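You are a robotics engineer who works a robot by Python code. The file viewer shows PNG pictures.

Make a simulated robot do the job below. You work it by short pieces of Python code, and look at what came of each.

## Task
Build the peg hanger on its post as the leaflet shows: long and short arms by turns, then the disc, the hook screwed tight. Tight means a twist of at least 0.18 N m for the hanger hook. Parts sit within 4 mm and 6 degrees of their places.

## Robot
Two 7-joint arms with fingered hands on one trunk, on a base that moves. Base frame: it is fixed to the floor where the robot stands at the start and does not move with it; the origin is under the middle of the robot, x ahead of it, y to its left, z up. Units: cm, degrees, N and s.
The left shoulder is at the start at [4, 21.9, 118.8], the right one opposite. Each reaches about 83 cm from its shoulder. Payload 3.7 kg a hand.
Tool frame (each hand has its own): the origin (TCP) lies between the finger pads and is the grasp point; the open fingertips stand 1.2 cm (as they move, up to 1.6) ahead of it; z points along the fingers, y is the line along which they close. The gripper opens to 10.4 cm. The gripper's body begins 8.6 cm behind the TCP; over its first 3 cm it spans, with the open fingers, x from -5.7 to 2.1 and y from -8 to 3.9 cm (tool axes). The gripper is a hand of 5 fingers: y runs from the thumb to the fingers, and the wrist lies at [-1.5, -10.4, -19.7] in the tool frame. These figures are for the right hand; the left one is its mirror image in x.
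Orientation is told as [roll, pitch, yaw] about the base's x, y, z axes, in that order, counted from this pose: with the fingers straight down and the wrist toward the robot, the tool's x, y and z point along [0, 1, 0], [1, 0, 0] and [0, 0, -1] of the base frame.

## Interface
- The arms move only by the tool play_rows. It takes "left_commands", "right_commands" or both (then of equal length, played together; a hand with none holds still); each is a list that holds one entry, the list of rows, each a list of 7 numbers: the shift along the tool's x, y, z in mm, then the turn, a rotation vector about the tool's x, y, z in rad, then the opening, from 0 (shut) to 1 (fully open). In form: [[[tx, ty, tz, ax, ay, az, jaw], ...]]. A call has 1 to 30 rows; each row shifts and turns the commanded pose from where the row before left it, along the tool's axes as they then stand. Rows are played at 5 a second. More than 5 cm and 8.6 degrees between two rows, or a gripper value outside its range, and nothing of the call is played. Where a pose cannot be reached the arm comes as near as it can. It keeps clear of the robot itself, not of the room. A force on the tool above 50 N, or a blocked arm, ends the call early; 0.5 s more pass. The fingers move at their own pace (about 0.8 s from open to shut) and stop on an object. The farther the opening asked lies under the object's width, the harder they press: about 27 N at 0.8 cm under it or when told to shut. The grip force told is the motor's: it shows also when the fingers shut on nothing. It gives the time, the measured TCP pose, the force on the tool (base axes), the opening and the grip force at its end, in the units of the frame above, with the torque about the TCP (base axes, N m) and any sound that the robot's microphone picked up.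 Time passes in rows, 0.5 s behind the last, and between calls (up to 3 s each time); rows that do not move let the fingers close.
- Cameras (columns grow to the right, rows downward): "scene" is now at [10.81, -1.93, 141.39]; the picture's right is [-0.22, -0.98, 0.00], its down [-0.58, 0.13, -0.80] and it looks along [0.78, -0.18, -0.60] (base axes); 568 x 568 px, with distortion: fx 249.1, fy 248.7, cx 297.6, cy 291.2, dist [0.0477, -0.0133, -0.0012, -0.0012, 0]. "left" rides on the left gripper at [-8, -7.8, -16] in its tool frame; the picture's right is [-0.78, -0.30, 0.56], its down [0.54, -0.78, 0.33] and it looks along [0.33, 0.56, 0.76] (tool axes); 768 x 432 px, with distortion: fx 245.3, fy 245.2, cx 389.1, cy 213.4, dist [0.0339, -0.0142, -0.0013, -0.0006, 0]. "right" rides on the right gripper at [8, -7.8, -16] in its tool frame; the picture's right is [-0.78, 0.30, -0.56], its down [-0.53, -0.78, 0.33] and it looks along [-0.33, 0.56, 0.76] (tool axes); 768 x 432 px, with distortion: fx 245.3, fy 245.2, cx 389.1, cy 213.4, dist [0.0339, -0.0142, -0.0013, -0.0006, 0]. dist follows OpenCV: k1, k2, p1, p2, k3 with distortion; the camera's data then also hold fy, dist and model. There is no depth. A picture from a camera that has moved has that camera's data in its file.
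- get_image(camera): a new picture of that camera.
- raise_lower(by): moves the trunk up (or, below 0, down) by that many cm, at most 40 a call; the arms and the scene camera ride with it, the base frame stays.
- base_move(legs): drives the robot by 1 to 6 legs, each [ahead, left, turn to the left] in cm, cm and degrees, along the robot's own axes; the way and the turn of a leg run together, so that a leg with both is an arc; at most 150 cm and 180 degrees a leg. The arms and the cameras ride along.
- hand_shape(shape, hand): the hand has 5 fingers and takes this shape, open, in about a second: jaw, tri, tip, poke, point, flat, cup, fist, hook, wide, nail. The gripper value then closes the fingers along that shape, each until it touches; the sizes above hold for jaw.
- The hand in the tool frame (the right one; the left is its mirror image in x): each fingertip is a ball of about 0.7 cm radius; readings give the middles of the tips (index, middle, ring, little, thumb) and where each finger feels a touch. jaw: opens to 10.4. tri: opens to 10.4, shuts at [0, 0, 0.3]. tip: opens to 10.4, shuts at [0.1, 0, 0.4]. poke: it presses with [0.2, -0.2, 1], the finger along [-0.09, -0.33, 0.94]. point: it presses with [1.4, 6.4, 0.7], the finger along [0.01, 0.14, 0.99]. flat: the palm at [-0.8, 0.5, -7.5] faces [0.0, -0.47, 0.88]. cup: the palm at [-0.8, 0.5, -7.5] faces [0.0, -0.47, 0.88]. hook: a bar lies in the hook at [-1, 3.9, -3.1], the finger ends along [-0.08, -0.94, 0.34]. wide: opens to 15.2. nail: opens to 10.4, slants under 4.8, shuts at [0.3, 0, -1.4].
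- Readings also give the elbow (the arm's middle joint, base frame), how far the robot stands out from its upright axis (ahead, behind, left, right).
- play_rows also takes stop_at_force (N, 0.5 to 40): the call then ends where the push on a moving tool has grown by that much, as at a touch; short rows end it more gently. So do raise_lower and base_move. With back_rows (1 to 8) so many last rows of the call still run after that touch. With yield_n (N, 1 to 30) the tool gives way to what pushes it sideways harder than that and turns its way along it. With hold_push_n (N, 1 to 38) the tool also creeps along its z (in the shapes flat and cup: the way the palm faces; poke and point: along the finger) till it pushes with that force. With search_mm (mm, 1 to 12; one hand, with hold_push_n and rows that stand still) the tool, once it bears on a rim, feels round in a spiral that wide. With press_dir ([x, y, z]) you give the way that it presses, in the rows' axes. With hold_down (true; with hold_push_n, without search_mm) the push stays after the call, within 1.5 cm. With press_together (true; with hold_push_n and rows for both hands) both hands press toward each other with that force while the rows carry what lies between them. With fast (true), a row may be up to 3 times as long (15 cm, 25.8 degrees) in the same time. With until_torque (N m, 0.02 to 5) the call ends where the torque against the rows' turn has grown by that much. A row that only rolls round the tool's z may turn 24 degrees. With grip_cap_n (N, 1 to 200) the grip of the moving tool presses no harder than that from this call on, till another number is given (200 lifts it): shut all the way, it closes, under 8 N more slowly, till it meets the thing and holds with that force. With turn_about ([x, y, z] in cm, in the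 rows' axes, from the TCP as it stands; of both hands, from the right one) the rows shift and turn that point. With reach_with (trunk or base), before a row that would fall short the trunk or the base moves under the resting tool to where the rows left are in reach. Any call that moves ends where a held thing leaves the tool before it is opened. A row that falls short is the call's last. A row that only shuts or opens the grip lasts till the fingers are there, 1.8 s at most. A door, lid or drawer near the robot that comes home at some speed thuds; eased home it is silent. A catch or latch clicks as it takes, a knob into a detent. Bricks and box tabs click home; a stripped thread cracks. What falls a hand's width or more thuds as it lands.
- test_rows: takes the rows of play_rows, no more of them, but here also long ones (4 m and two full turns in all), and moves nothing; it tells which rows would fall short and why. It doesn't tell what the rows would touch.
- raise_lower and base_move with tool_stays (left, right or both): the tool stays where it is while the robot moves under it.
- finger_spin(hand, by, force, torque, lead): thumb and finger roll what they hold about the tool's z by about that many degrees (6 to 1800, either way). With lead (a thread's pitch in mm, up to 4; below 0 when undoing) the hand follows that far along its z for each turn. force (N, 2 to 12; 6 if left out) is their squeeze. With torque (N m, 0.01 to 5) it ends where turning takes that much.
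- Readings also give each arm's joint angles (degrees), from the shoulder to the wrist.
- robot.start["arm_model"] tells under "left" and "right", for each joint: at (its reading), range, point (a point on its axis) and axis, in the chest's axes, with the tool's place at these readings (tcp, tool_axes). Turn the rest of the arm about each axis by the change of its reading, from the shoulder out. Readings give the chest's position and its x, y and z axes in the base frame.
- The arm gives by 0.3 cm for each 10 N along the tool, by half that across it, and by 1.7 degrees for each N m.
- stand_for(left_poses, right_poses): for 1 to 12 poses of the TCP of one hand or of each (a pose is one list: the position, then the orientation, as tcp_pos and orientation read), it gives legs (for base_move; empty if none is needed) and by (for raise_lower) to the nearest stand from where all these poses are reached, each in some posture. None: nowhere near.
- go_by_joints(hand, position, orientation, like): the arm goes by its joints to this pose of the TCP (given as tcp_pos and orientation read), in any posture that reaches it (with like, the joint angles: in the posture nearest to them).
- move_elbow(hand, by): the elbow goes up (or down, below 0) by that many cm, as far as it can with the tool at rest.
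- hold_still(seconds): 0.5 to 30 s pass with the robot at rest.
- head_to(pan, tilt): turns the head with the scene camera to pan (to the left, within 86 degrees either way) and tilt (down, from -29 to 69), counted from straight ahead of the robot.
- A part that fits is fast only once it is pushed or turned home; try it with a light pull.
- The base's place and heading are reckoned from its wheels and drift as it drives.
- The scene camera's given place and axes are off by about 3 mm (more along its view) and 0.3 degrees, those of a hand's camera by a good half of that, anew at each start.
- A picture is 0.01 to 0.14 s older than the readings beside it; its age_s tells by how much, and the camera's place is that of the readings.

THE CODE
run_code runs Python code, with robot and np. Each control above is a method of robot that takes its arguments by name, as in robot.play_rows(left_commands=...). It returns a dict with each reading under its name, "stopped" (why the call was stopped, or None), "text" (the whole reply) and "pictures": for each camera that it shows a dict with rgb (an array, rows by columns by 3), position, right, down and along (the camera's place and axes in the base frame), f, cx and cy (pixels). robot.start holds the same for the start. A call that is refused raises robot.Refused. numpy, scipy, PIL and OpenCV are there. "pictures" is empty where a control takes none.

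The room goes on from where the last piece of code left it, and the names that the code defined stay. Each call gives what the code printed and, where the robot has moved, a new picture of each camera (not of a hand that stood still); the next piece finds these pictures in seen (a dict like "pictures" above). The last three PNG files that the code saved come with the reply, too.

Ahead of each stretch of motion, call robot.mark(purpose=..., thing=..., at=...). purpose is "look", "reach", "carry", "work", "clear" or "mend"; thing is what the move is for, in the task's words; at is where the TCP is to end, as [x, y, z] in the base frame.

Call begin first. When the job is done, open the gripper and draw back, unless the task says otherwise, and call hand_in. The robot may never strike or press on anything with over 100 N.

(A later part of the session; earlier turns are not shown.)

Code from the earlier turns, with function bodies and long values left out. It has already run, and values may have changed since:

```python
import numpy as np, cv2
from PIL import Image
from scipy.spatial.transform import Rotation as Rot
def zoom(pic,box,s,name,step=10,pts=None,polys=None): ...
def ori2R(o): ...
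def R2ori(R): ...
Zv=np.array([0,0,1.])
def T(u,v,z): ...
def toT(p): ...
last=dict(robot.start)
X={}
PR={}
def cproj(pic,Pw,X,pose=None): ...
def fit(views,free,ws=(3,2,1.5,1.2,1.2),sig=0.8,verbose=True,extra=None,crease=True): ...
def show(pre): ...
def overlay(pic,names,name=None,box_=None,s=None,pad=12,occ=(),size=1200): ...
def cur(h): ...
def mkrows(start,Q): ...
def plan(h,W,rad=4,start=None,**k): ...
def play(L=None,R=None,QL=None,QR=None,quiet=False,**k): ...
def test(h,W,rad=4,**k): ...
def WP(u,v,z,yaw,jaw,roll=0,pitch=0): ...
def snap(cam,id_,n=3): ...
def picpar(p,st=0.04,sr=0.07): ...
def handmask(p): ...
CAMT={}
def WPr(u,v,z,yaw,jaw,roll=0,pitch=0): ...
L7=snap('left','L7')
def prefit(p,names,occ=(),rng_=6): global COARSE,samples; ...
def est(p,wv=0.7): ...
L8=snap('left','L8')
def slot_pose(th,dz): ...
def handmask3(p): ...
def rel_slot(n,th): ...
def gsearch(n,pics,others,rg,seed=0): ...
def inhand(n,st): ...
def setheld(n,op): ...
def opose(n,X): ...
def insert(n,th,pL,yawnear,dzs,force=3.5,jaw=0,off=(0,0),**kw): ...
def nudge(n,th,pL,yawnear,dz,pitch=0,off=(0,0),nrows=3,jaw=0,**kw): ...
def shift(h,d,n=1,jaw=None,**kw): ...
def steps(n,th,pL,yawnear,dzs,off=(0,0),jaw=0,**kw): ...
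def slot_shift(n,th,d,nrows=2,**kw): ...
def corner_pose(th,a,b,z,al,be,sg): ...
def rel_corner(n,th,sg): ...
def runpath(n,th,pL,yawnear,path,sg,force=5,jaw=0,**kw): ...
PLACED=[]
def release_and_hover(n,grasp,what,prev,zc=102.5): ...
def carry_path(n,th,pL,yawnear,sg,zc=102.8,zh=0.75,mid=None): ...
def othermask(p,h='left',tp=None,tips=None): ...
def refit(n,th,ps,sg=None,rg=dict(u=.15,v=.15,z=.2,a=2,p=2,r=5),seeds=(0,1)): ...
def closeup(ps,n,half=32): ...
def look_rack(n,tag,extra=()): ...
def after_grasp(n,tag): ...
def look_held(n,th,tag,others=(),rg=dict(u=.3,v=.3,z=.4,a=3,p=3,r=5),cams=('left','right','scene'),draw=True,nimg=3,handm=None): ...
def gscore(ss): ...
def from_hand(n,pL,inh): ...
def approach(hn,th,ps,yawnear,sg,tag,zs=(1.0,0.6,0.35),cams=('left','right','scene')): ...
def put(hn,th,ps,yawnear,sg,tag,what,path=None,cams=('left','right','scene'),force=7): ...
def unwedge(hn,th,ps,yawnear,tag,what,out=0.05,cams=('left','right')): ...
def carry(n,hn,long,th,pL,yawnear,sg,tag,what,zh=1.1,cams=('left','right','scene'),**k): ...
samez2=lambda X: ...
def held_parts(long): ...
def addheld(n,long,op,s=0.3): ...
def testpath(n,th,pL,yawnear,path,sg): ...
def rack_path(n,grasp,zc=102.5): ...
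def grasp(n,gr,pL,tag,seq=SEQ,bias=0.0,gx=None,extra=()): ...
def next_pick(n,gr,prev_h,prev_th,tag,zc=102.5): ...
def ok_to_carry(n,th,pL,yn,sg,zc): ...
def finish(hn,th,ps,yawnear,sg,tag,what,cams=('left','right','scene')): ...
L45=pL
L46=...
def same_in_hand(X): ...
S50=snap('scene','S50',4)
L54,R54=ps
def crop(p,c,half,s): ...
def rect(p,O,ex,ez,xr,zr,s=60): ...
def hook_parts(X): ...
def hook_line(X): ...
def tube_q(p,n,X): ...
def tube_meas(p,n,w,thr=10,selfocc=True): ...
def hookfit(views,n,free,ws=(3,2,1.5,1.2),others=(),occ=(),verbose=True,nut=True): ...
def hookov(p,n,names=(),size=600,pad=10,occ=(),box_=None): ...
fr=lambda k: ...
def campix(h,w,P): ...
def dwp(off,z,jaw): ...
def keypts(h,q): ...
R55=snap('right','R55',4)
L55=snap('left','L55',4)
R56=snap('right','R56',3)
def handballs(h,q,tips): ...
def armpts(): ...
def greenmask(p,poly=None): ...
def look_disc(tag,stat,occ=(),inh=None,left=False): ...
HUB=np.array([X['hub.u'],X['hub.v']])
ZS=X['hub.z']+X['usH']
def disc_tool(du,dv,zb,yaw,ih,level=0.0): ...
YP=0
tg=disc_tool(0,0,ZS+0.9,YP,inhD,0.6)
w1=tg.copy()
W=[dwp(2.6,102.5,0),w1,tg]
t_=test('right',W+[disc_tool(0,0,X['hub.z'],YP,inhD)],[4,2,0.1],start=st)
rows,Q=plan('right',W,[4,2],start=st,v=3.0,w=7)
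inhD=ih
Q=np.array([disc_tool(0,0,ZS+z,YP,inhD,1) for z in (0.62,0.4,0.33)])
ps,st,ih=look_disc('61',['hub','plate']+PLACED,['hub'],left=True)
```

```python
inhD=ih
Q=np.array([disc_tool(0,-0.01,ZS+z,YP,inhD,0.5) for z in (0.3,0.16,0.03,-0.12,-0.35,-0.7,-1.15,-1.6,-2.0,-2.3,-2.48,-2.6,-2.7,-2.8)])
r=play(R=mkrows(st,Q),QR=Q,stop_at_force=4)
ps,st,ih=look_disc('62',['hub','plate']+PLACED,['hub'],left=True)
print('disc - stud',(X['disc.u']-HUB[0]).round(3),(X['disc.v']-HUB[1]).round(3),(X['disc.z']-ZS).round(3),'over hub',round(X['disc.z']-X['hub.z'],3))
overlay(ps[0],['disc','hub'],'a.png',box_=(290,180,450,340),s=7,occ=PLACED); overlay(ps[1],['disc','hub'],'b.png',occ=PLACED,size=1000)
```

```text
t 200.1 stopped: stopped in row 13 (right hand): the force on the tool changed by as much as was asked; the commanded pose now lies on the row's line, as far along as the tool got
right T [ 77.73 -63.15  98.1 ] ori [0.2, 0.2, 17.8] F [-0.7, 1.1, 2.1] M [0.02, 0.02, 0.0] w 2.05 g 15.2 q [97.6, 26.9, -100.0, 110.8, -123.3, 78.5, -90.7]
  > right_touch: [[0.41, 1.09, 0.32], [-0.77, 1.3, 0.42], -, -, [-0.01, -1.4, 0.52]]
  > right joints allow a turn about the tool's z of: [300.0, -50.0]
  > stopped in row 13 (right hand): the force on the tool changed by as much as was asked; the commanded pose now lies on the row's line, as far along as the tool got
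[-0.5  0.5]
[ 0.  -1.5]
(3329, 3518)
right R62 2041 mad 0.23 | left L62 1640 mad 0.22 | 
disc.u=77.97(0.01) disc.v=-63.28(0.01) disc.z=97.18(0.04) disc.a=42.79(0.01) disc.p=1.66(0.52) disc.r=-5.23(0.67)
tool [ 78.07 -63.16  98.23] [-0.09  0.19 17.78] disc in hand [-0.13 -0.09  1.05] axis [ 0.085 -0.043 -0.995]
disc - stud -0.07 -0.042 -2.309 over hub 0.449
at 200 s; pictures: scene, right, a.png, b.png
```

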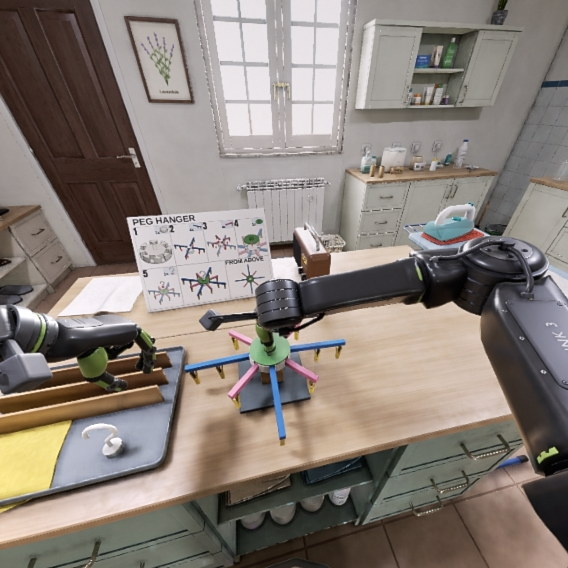

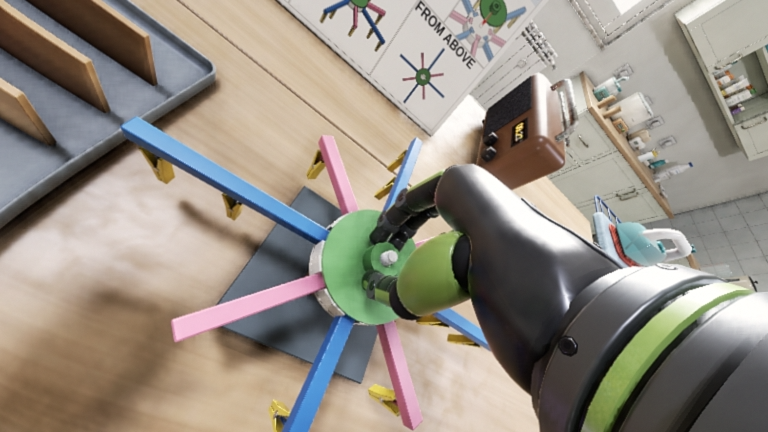

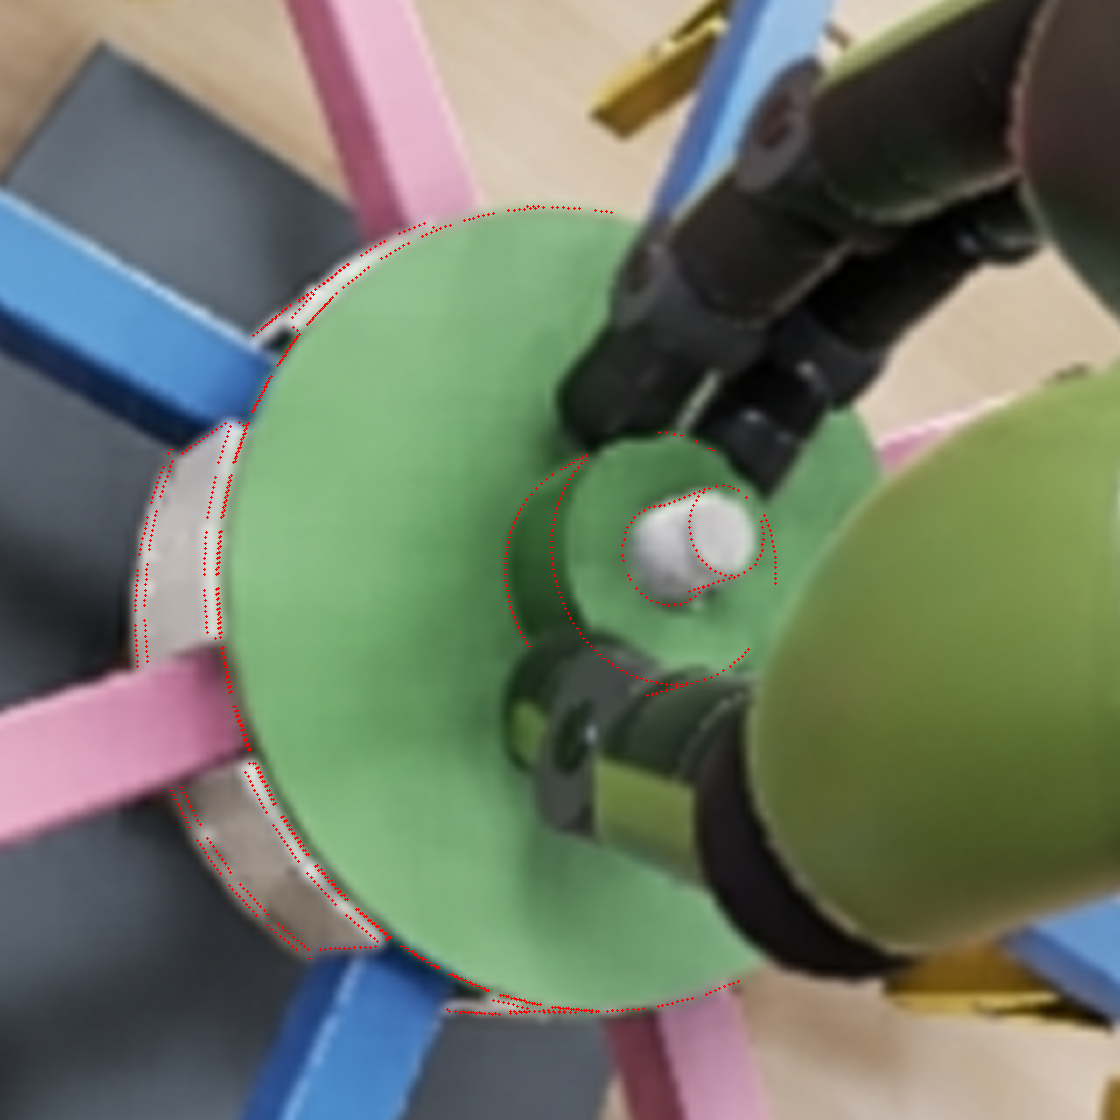

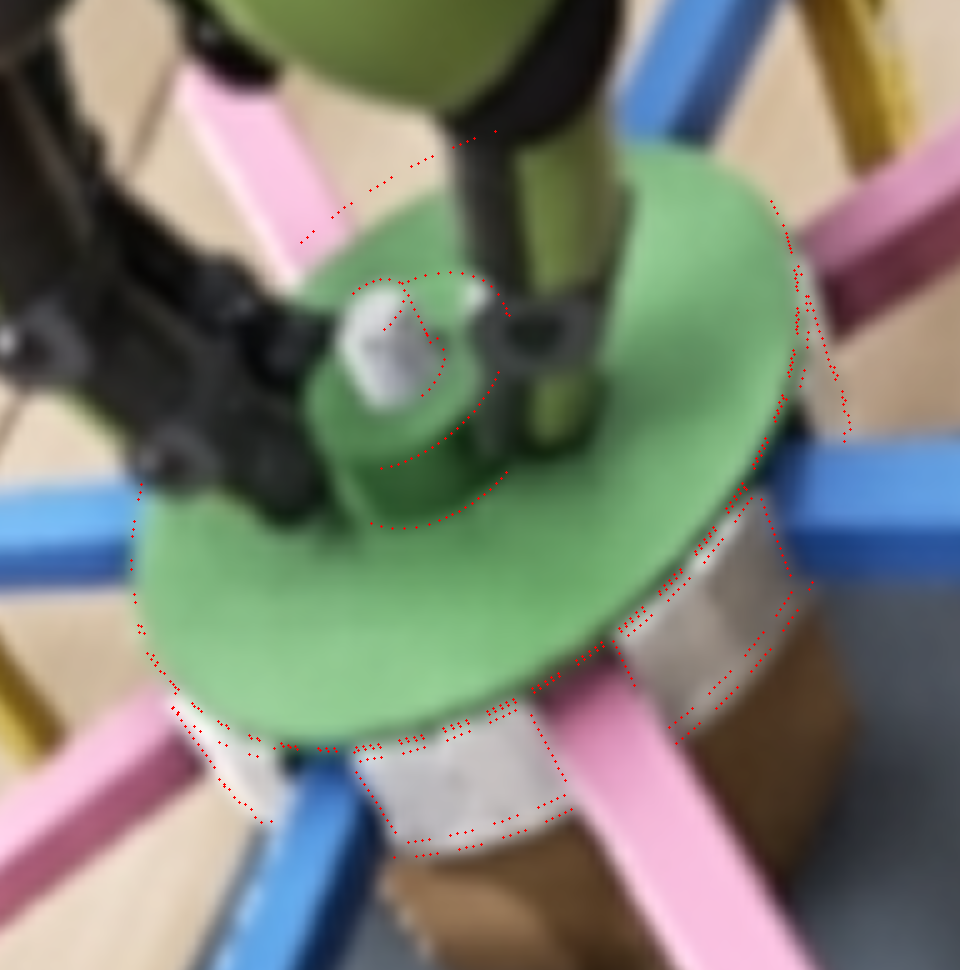

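```python
sv=dict(X)
X['dT']=0.27; X['dH']=1.52; X['discT.z']-=0.2; PR['dT']=(0.27,0.1); PR['dH']=(1.52,0.2); PR['discT.z']=(X['discT.z'],0.2)
X['disc.p']=0;X['disc.r']=0;X['disc.u'],X['disc.v']=HUB; X['disc.z']=96.85
for k,s in (('u',.1),('v',.1),('z',.3),('p',2),('r',2)): PR['disc.'+k]=(X['disc.'+k],s)
fit([(p,['disc'],['hub']) for p in ps]+[(R55,['discT']),(L54,['discT'],['h8']),(R56,['discT'],['h8'])],lambda k:k.split('.')[0]=='disc' or k in('dT','dH','discT.z'),ws=(1.5,1.0,1.0)); show('disc'); print(X['dT'],X['dH'],'over hub',X['disc.z']-X['hub.z'])
overlay(ps[0],['disc'],'a.png',box_=(290,180,450,340),s=7,occ=['hub']); overlay(ps[1],['disc'],'b.png',occ=['hub'],size=1000)
```

```text
right R62 170 mad 0.16 | left L62 161 mad 0.20 | right R55 256 mad 0.36 | left L54 222 mad 0.45 | right R56 192 mad 0.20 | 
disc.u=77.99(0.01) disc.v=-63.29(0.01) disc.z=96.85(0.04) disc.a=42.79(0.01) disc.p=0.21(0.39) disc.r=-0.21(0.30) disc2.u=84.26(0.03) disc2.v=-11.25(0.02) disc2.z=93.83(0.09) disc2.a=-0.00(0.01) disc2.p=0.07(0.92) disc2.r=-0.97(1.02) discT.u=70.93(0.01) discT.v=-78.22(0.01) discT.z=86.20(0.03) discT.a=-0.00(0.01) discT.p=0.04(0.09) discT.r=0.09(0.08)
0.3076939957914274 1.6071021401872994 over hub 0.11277570924283964
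at 200 s; pictures: a.png, b.png
```

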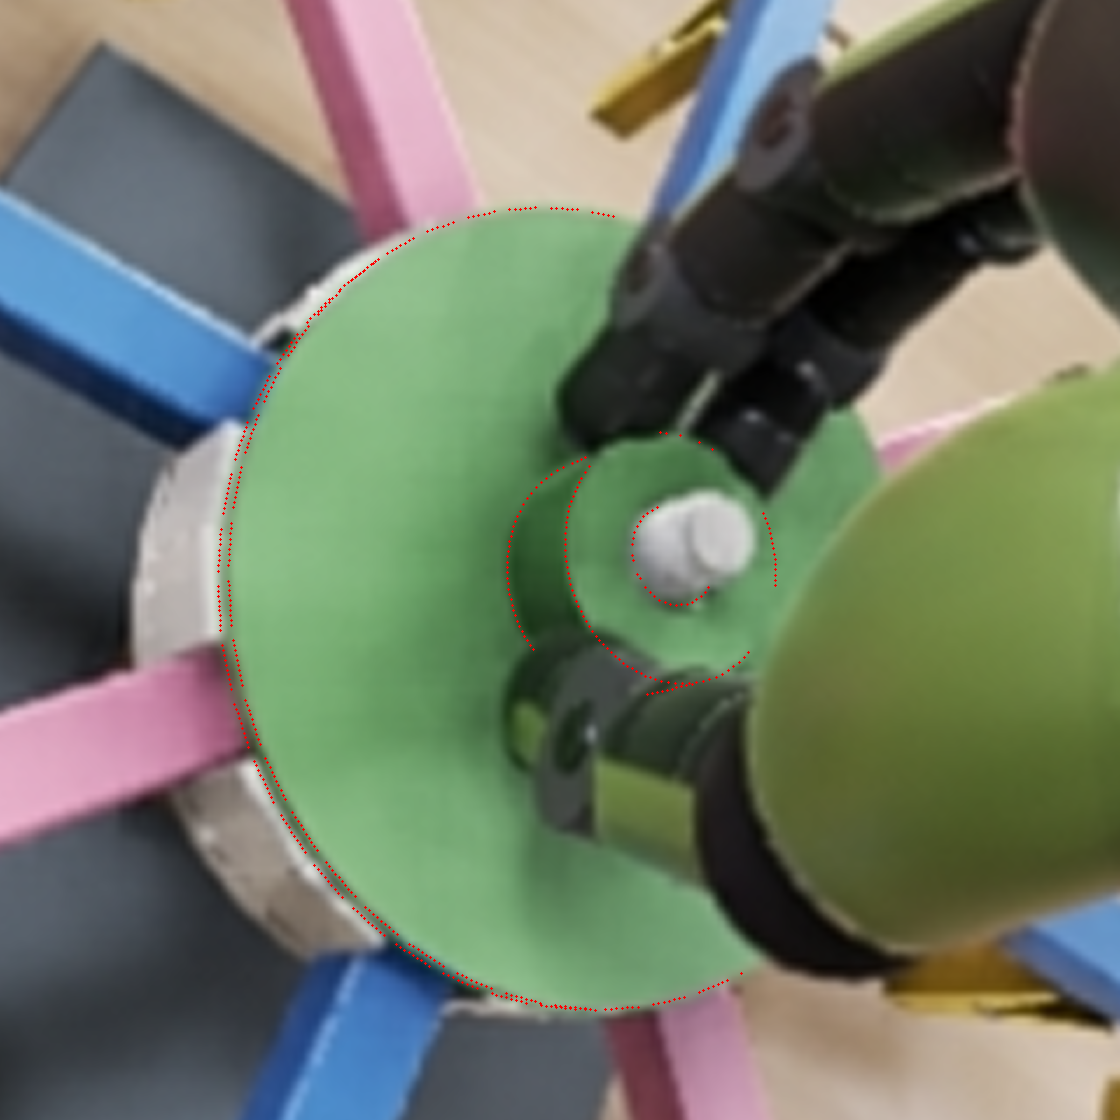

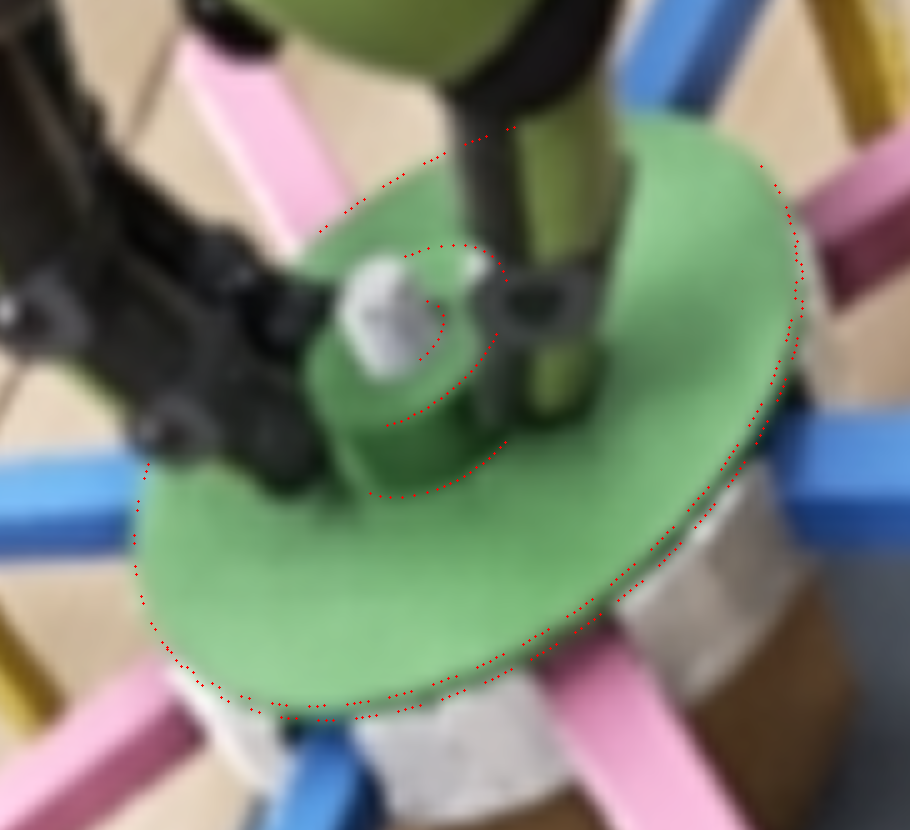

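```python
L62=ps[1]; R62=ps[0]; stR=st.copy()
pts=[T(78.04,-63.24,z) for z in (98,108)]
for c in ((76,-92,100,20,25,0),(76,-90,102,30,25,0),(78,-88,102,35,25,0),(78,-88,102,35,35,0),(77,-87,102,25,35,0),(78,-86,101,45,30,0),(76,-86,103,45,35,0),(76,-88,103,15,35,0)):
    w=WPr(*c[:4],0.37,c[4],c[5]); R=ori2R(w[3:6]); cam=toT(w[:3]+R@CAMT['right'][0]); wr=toT(w[:3]+R@[-1.5,-10.4,-19.7]); d=cam-[78.04,-63.24,99.5]
    print(c,[campix('right',w,P)[0].tolist() for P in pts],'cam',cam.round(0),'dist',np.linalg.norm(d).round(0),'el',np.degrees(np.arctan2(d[2],np.hypot(*d[:2]))).round(0),'az',np.degrees(np.arctan2(d[1],d[0])).round(0),'wrist',wr.round(0))
    w0=stR.copy(); w0[2]=102.5; w0[6]=0.37; test('right',[w0,w],3,start=stR)
```

```text
(76, -92, 100, 20, 25, 0) [[188.0, 105.0], [144.0, -9.0]] cam [ 66. -94. 117.] dist 37.0 el 27.0 az -111.0 wrist [  67. -105.  116.]
11 rows: right hand would fall short: row 10 (row 10: joint 7 at its end (1 is at the shoulder); short by 1.0 cm and 2.0 degrees; another posture of the arm reaches the last pose; with reach_with the robot looks for a place from which the rows are in reach)
(76, -90, 102, 30, 25, 0) [[240.0, 123.0], [226.0, 32.0]] cam [ 65. -94. 118.] dist 38.0 el 29.0 az -113.0 wrist [  68. -104.  117.]
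11 rows: right hand would fall short: row 9, 10, 11 (row 9: joint 7 at its end (1 is at the shoulder); short by 1.8 cm and 3.0 degrees; another posture of the arm reaches the last pose; with reach_with the robot looks for a place from which the rows are in reach)
(78, -88, 102, 35, 25, 0) [[247.0, 132.0], [239.0, 41.0]] cam [ 67. -93. 117.] dist 36.0 el 29.0 az -110.0 wrist [  70. -103.  117.]
10 rows: right hand would fall short: row 8, 9, 10 (row 8: joint 7 at its end (1 is at the shoulder); short by 2.4 cm and 4.0 degrees; another posture of the arm reaches the last pose; with reach_with the robot looks for a place from which the rows are in reach)
(78, -88, 102, 35, 35, 0) [[253.0, 164.0], [240.0, 84.0]] cam [ 67. -95. 116.] dist 38.0 el 26.0 az -109.0 wrist [  70. -105.  114.]
10 rows: right hand would fall short: row 8, 9, 10 (row 8: joint 7 at its end (1 is at the shoulder); short by 3.0 cm and 6.0 degrees; another posture of the arm reaches the last pose; with reach_with the robot looks for a place from which the rows are in reach)
(77, -87, 102, 25, 35, 0) [[240.0, 172.0], [213.0, 88.0]] cam [ 67. -93. 117.] dist 37.0 el 29.0 az -111.0 wrist [  68. -103.  115.]
10 rows: right hand would fall short: row 9 (row 9: joint 7 at its end (1 is at the shoulder); short by 0.9 cm and 3.0 degrees; another posture of the arm reaches the last pose; with reach_with the robot looks for a place from which the rows are in reach)
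(78, -86, 101, 45, 30, 0) [[281.0, 147.0], [287.0, 65.0]] cam [ 67. -94. 115.] dist 36.0 el 25.0 az -110.0 wrist [  72. -103.  114.]
11 rows: right hand would fall short: row 8, 9, 10, 11 (row 8: joint 7 at its end (1 is at the shoulder); short by 1.8 cm and 4.0 degrees; another posture of the arm reaches the last pose; with reach_with the robot looks for a place from which the rows are in reach)
(76, -86, 103, 45, 35, 0) [[295.0, 174.0], [300.0, 102.0]] cam [ 65. -95. 116.] dist 38.0 el 26.0 az -113.0 wrist [  70. -104.  114.]
11 rows: right hand would fall short: row 8, 9, 10, 11 (row 8: joint 7 at its end (1 is at the shoulder); short by 1.9 cm and 5.0 degrees; another posture of the arm reaches the last pose; with reach_with the robot looks for a place from which the rows are in reach)
(76, -88, 103, 15, 35, 0) [[222.0, 180.0], [178.0, 101.0]] cam [ 66. -93. 119.] dist 37.0 el 32.0 az -112.0 wrist [  66. -103.  117.]
10 rows: every row is in reach
at 200 s; pictures: scene
```

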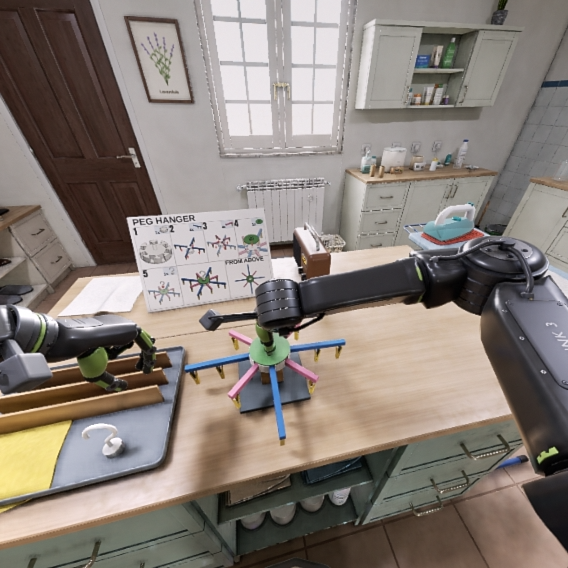

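```python
w=WPr(77,-86.5,103,10,0.37,30,0); print([campix('right',w,P)[0].tolist() for P in pts])
stR[6]=0.37; w0=stR.copy(); w0[2]=102.8; w0[3:5]=0
t_=test('right',[w0,w],2.5,start=stR)
if 'every row' in t_['text']:
    rows,Q=plan('right',[w0,w],2.5,start=stR,v=3.5)
    robot.mark(purpose='clear',thing='disc',at=w[:3].round(1).tolist())
    r=play(R=[[0,0,0,0,0,0,0.37]],quiet=True); print('opened',r['right_grip_width'],r.get('right_touch'),r['right_contact_force'])
    r=play(R=rows,QR=Q)
    R63=snap('right','R63',5); L63=snap('left','L63',5); S63=snap('scene','S63',5)
    for p in (R63,L63,S63): picpar(p,0.1,0.12)
    handmask(L63); handmask(R63); ASM=['hub','plate','disc']+PLACED
    for p in (R63,L63,S63): print(prefit(p,ASM,(),4),end=' ')
    fit([(p,ASM) for p in (R63,L63,S63)],lambda k:k.split('.')[0] in ['R63','L63','S63','disc'],ws=(1.5,1.2,1.0)); show('disc.'); print('over hub',X['disc.z']-X['hub.z'])
    c=cproj(R63,T(78.04,-63.24,98),X)[0].astype(int); zoom(R63,(c[0]-50,c[1]-40,c[0]+50,c[1]+40),12,'a.png',step=0)
    overlay(R63,['hub','disc'],'b.png',box_=(c[0]-50,c[1]-40,c[0]+50,c[1]+40),s=12,occ=PLACED)
    c=cproj(L63,T(78.04,-63.24,98),X)[0].astype(int); overlay(L63,['hub','disc'],'c.png',box_=(c[0]-50,c[1]-40,c[0]+50,c[1]+40),s=12,occ=PLACED)
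```

```text
[[200.0, 182.0], [143.0, 94.0]]
10 rows: every row is in reach
opened 3.99 None [0.5, -0.2, -0.1]
t 204.9 stopped: None
right T [ 76.87 -86.44 102.94] ori [29.9, -5.3, 25.8] F [0.1, 0.2, -0.9] M [0.0, 0.0, -0.02] w 3.97 g 0.0 q [89.3, 80.1, -89.9, 109.5, -78.0, 39.9, -156.2]
  > right joints allow a turn about the tool's z of: [350.0, 0.0]
[1.  1.5] [0.5 1.5] [0. 0.] right R63 2059 mad 0.19 | left L63 1772 mad 0.19 | scene S63 1059 mad 0.18 | 
disc.u=78.03(0.01) disc.v=-63.32(0.01) disc.z=96.80(0.01) disc.a=42.79(0.01) disc.p=-0.48(0.21) disc.r=-0.01(0.21)
over hub 0.06326903544335494
at 205 s; pictures: scene, right, a.png, b.png, c.png
```

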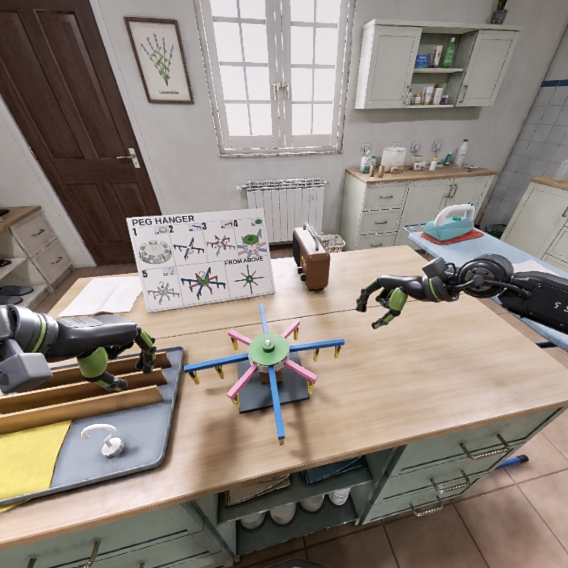

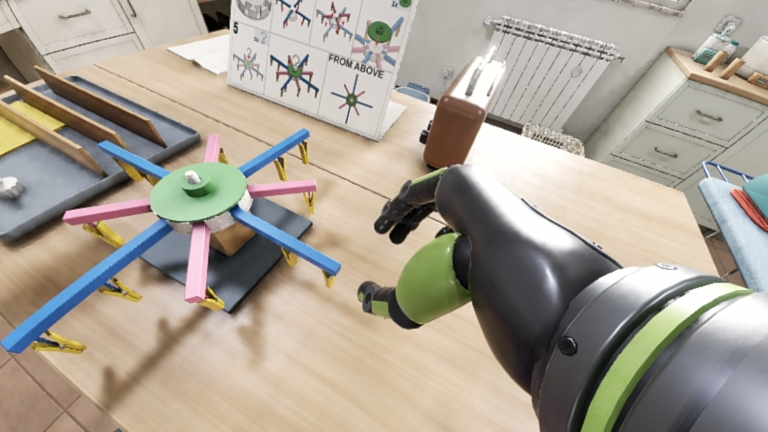

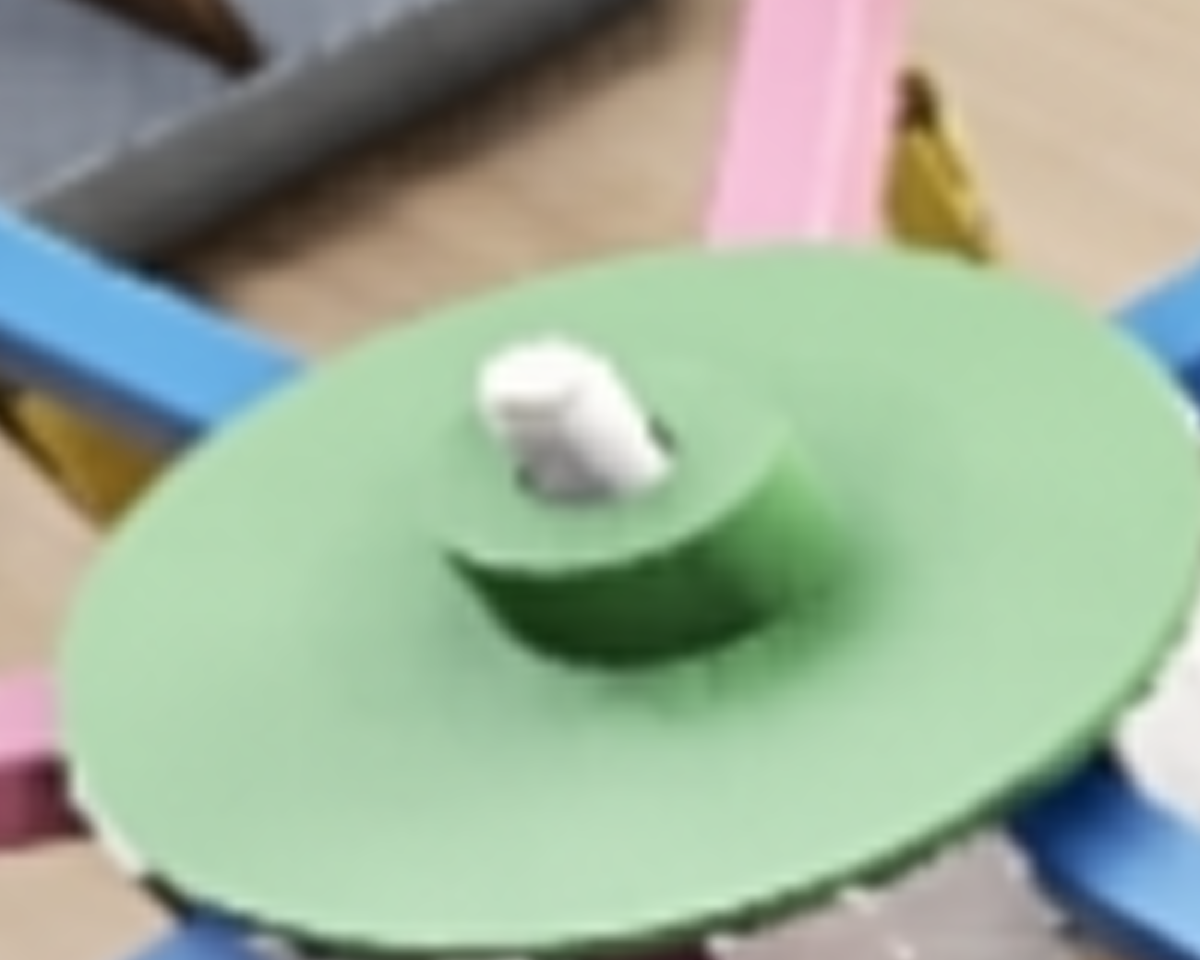

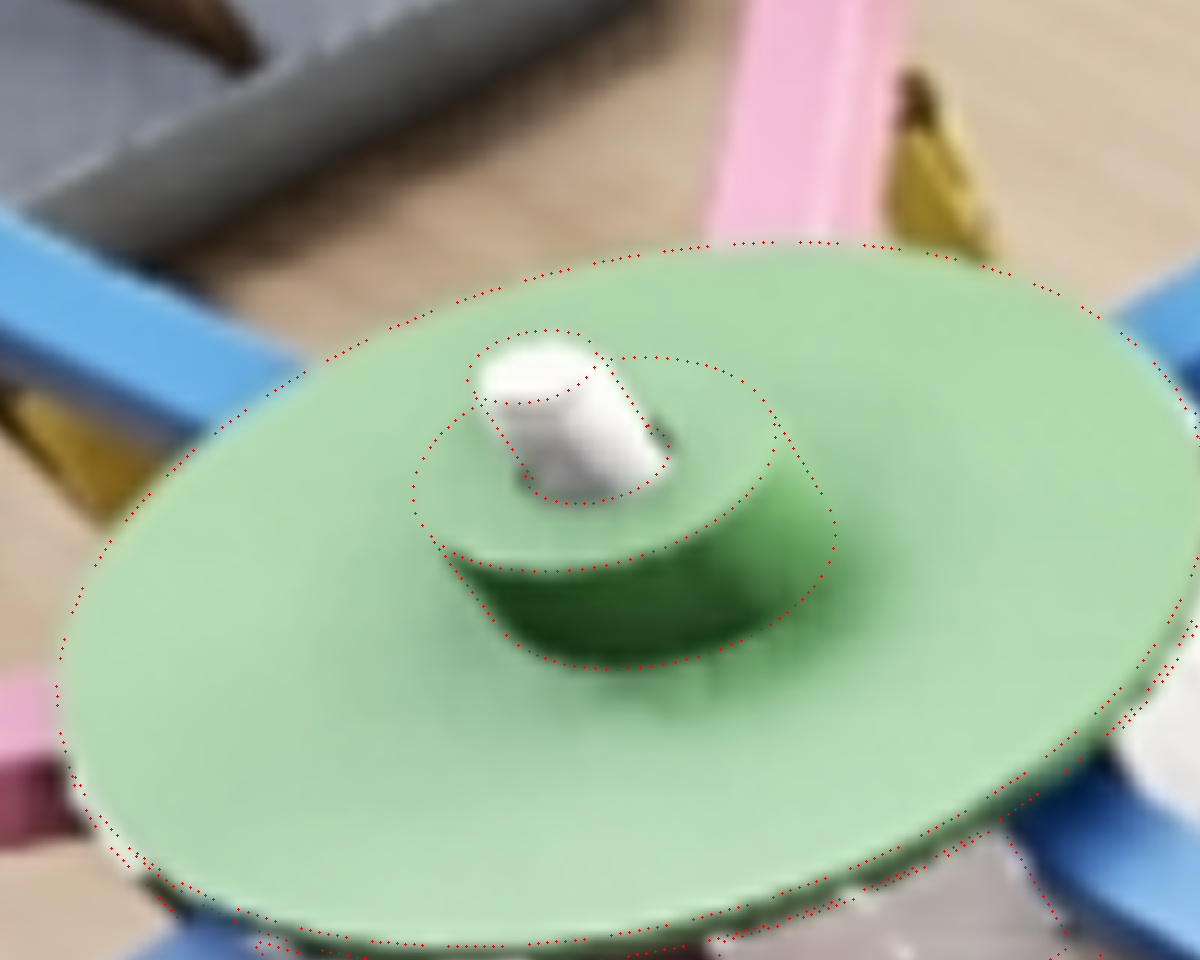

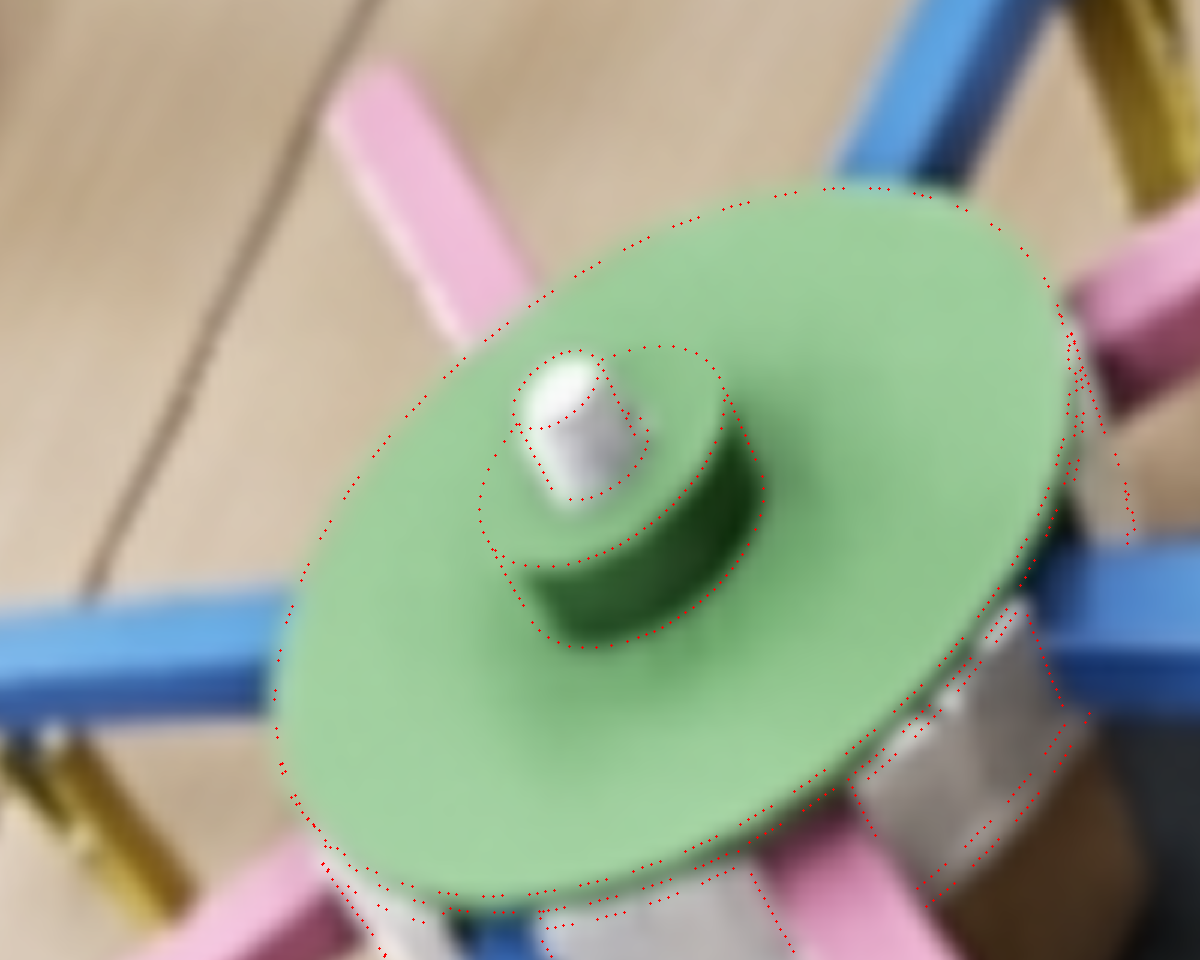

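```python
for p in (L63,L55): pass
L63['mask']=L55['mask'].copy()
HV=[L45,L46,L7,L8,S50,S63,L63,L55]
for p in HV:
    for k in 'xyz': PR[f"{p['id']}.t{k}"]=(X[f"{p['id']}.t{k}"],0.04)
fr=lambda k:k in('hook.u','hook.v','hook.z','hook.a','kR','kH','kr','kz1','kzc','kRr','ka0') or (k.split('.')[0] in [p['id'] for p in HV] and k.split('.')[1][0]=='t')
hookfit(HV,'hook',fr,ws=(2,1.5,1.2,1.2))
show('hook'); print({k:round(float(X[k]),2) for k in X if k[0]=='k'},'ring top centreline z',X['hook.z']+X['kzc']+X['kRr'])
ims=[hookov(p,'hook',size=450) for p in HV]; Image.fromarray(np.vstack([np.hstack(ims[:4]),np.hstack(ims[4:])])).save('a.png')
zoom(R63,(220,0,420,145),8,'b.png',step=0)
stL=est(L63); 
ZH=X['hook.z']+X['kzc']+X['kRr']
pre=[WP(X['hook.u'],X['hook.v'],100,0,0.2),WP(X['hook.u'],X['hook.v'],ZH+0.15,0,0.2),WP(X['hook.u'],X['hook.v'],108,0,0)]
for y0,y1 in ((90,-90),(120,-120),(150,-150),(180,-180),(60,-180)):
    print(y0,y1,end=' '); test('left',pre+[WP(78.04,-63.24,110,y0,0),WP(78.04,-63.24,108,y0,0),WP(78.04,-63.24,107.5,y1,0)],[1,0.1,3,0.5,0.1],start=stL,v=8,w=15)
```

```text
L45 99 0.19 | L46 91 0.15 | L7 26 0.18 | L8 25 0.21 | S50 86 0.26 | S63 68 0.24 | L63 47 0.36 | L55 48 0.28 | 
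hook.u=68.82(0.02) hook.v=-31.79(0.02) hook.z=87.22(0.05) hook.a=89.95(0.17) hook.p=0.00(0.00) hook.r=0.00(0.00)
{'ks': 1.01, 'kR': 1.45, 'kH': 1.52, 'kr': 0.35, 'kz1': 3.81, 'kzc': 6.52, 'kRr': 2.15, 'ka0': 245.28, 'ka1': -8.0, 'kx0': 0.01} ring top centreline z 95.88195992352779
90 -90 26 rows: every row is in reach
120 -120 32 rows: left hand would fall short: row 13, 14, 15 (row 13: the arm would meet the robot's body; short by 3.1 cm and 11.0 degrees; another posture of the arm reaches the last pose; with reach_with the robot looks for a place from which the rows are in reach)
150 -150 38 rows: left hand would fall short: row 12, 13, 14, 15, 16, 17 (row 12: the arm would meet the robot's body; short by 2.6 cm and 12.0 degrees; another posture of the arm reaches the last pose; with reach_with the robot looks for a place from which the rows are in reach)
180 -180 44 rows: left hand would fall short: row 11, 12, 13, 14, 15, 16, 17, 18, 19, 29, 30 (row 11: joint 3, 6, 7 at its end (1 is at the shoulder); short by 3.0 cm and 17.0 degrees; no clear posture reaches the last pose from here; it does with the base 10.0 cm ahead and 0.0 to the left; it does with the tool turned by [9.0, -29.0, 0.0] degrees about the base axes; with reach_with the robot looks for a place from which the rows are in reach)
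60 -180 28 rows: left hand would fall short: row 26, 27, 28 (row 26: joint 5, 6 at its end (1 is at the shoulder); short by 0.1 cm and 9.0 degrees; no clear posture reaches the last pose from here; it does with the base 10.0 cm ahead and 0.0 to the left; it does with the tool turned by [9.0, -29.0, 0.0] degrees about the base axes; with reach_with the robot looks for a place from which the rows are in reach)
at 205 s; pictures: scene, a.png, b.png
```

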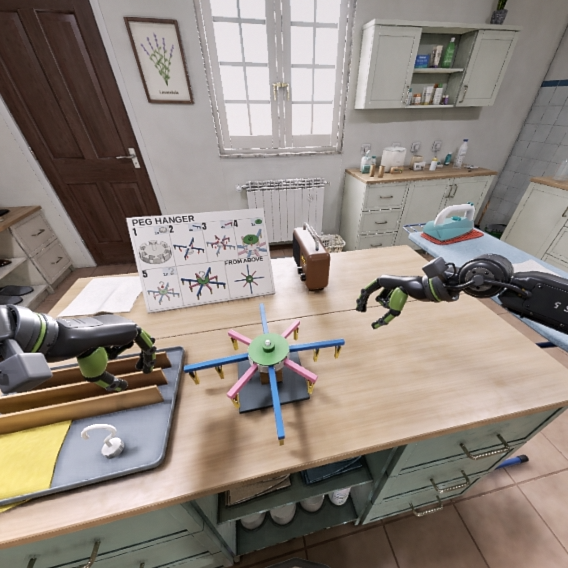

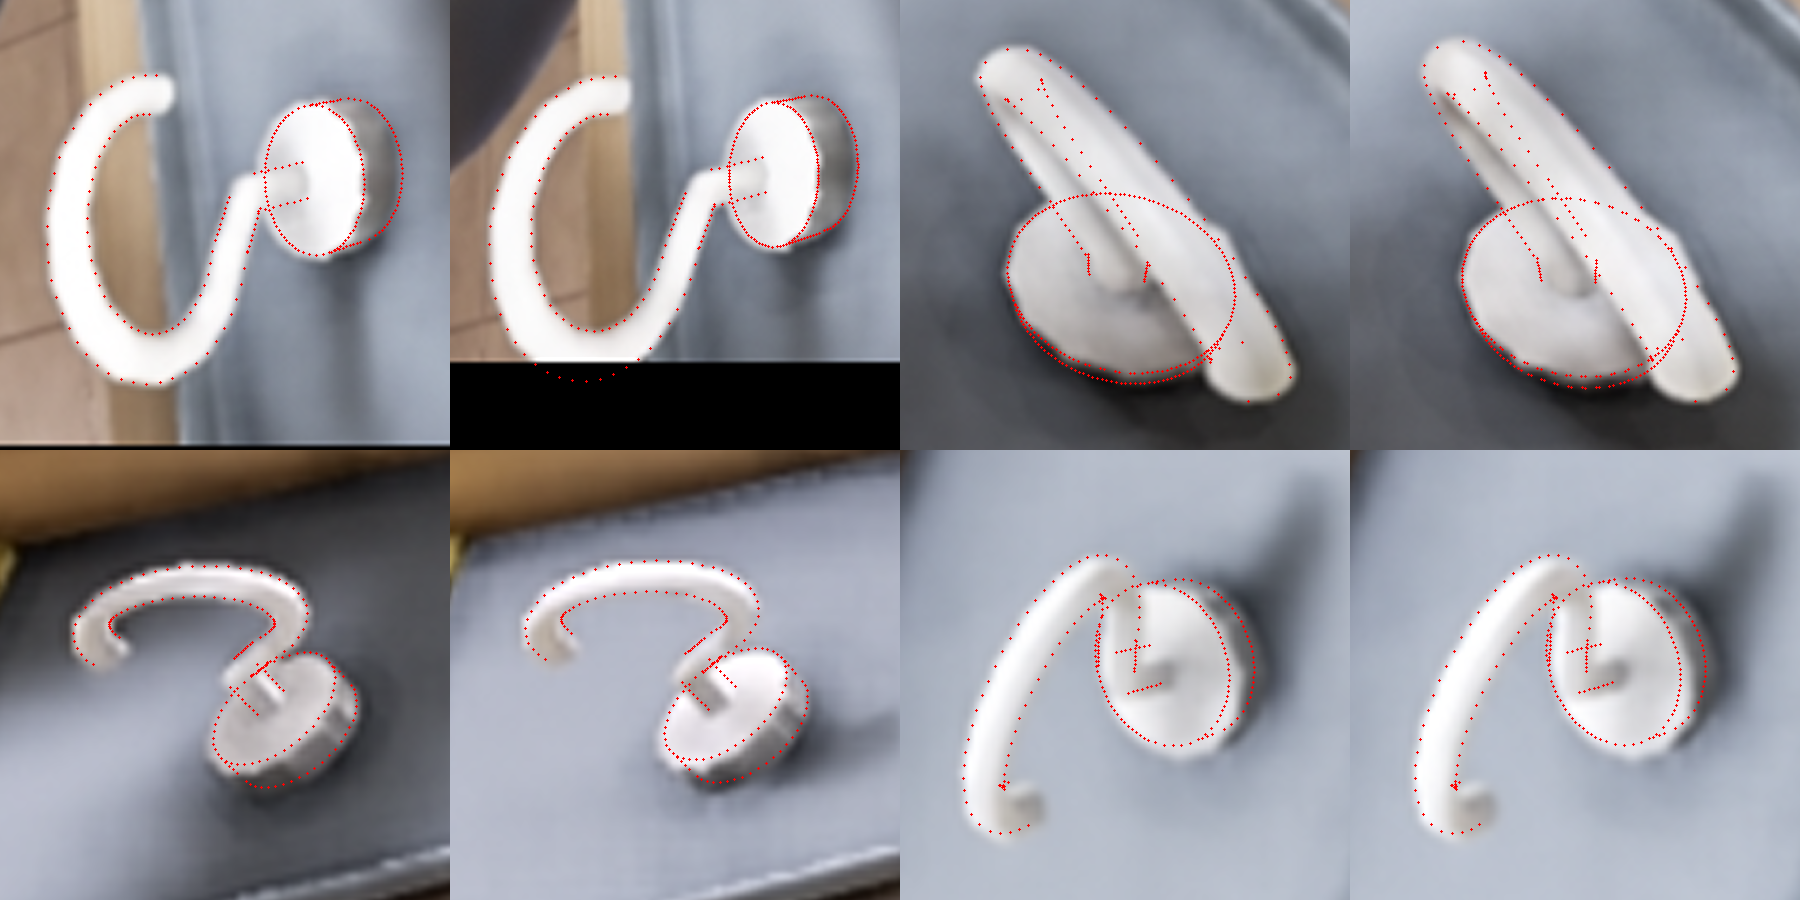

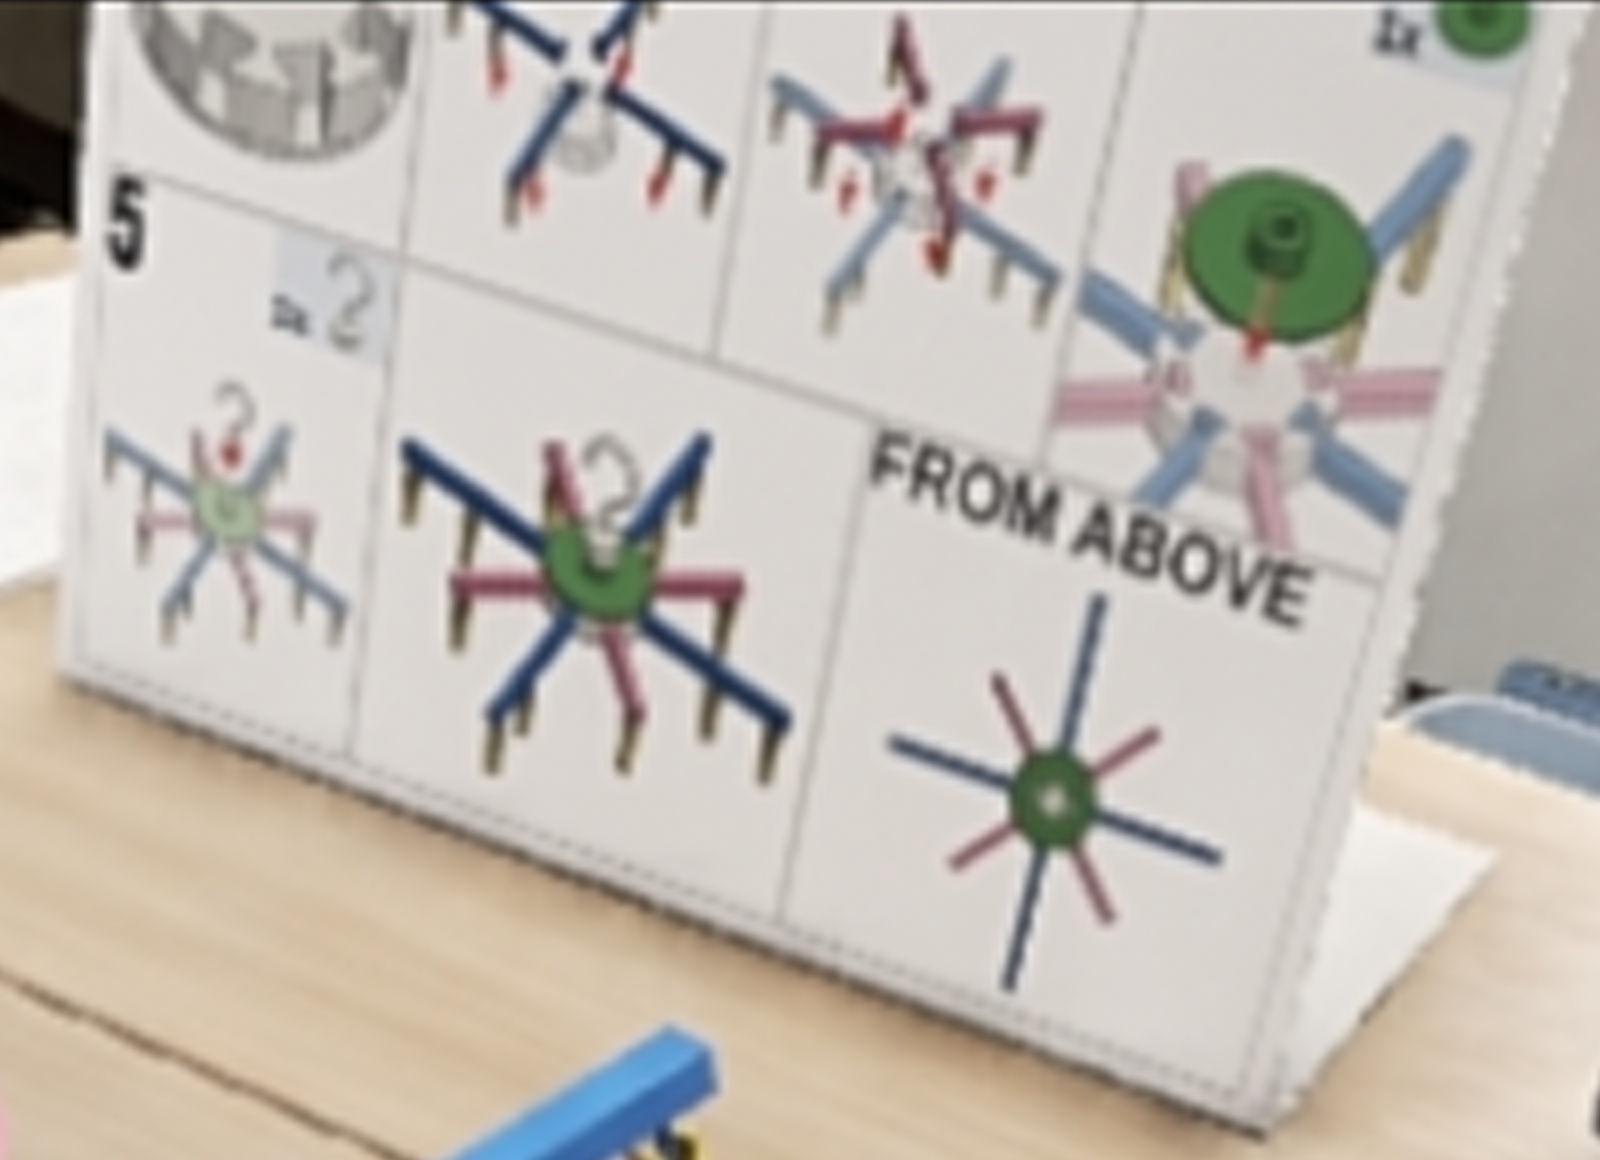

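```python
dz=0.4; X['hook.z']-=dz; X['kH']=1.8; X['kz1']+=dz; X['kzc']+=dz; X['kR']=1.55
for k,s in (('hook.z',.2),('kH',.2),('kz1',.4),('kzc',.4),('kR',.1)): PR[k]=(X[k],s)
hookfit(HV,'hook',fr,ws=(1.2,1.0,1.0))
show('hook'); print({k:round(float(X[k]),2) for k in X if k[0]=='k'},'ring top centreline z',X['hook.z']+X['kzc']+X['kRr'])
ims=[hookov(p,'hook',size=450) for p in HV]; Image.fromarray(np.vstack([np.hstack(ims[:4]),np.hstack(ims[4:])])).save('a.png')
ZH=X['hook.z']+X['kzc']+X['kRr']
def hwp(dz,jaw,n='hook'): return WP(X[n+'.u'],X[n+'.v'],X[n+'.z']+X['kzc']+X['kRr']+dz,X[n+'.a']-90,jaw)
robot.mark(purpose='reach',thing='hook',at=hwp(0.15,0)[:3].round(1).tolist())
stL=est(L63); rows,Q=plan('left',[hwp(6,0.18),hwp(2.2,0.18)],3,start=stL,v=3.0,w=7); r=play(L=rows,QL=Q)
L64=snap('left','L64',3); picpar(L64,0.1,0.12); handmask(L64); S64=snap('scene','S64',3); picpar(S64,0.1,0.12)
Image.fromarray(L64['rgb']).resize((1536,864),Image.BICUBIC).save('b.png'); print(last['left_fingertips'])
```

```text
L45 99 0.18 | L46 91 0.14 | L7 25 0.10 | L8 24 0.13 | S50 85 0.26 | S63 69 0.22 | L63 39 0.31 | L55 40 0.30 | 
hook.u=68.83(0.02) hook.v=-31.77(0.02) hook.z=86.98(0.07) hook.a=89.91(0.17) hook.p=0.00(0.00) hook.r=0.00(0.00)
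{'ks': 1.01, 'kR': 1.49, 'kH': 1.77, 'kr': 0.35, 'kz1': 4.06, 'kzc': 6.76, 'kRr': 2.15, 'ka0': 245.55, 'ka1': -8.0, 'kx0': 0.01} ring top centreline z 95.88101832195899
t 207.7 stopped: None
left T [ 68.71 -32.04  98.02] ori [0.1, -0.1, 17.2] F [0.3, 0.4, 0.2] M [0.0, 0.03, 0.0] w 1.86 g 0.1 q [118.6, 75.9, -123.6, 137.2, 55.3, -64.7, 69.8]
  > left joints allow a turn about the tool's z of: [230.0, -100.0]
[[-0.97, 1.64, 0.37], [0.86, 1.7, 0.43], [2.48, -0.75, -5.55], [3.58, -0.89, -6.16], [-0.01, -1.69, 0.27]]
at 208 s; pictures: scene, left, a.png, b.png
```

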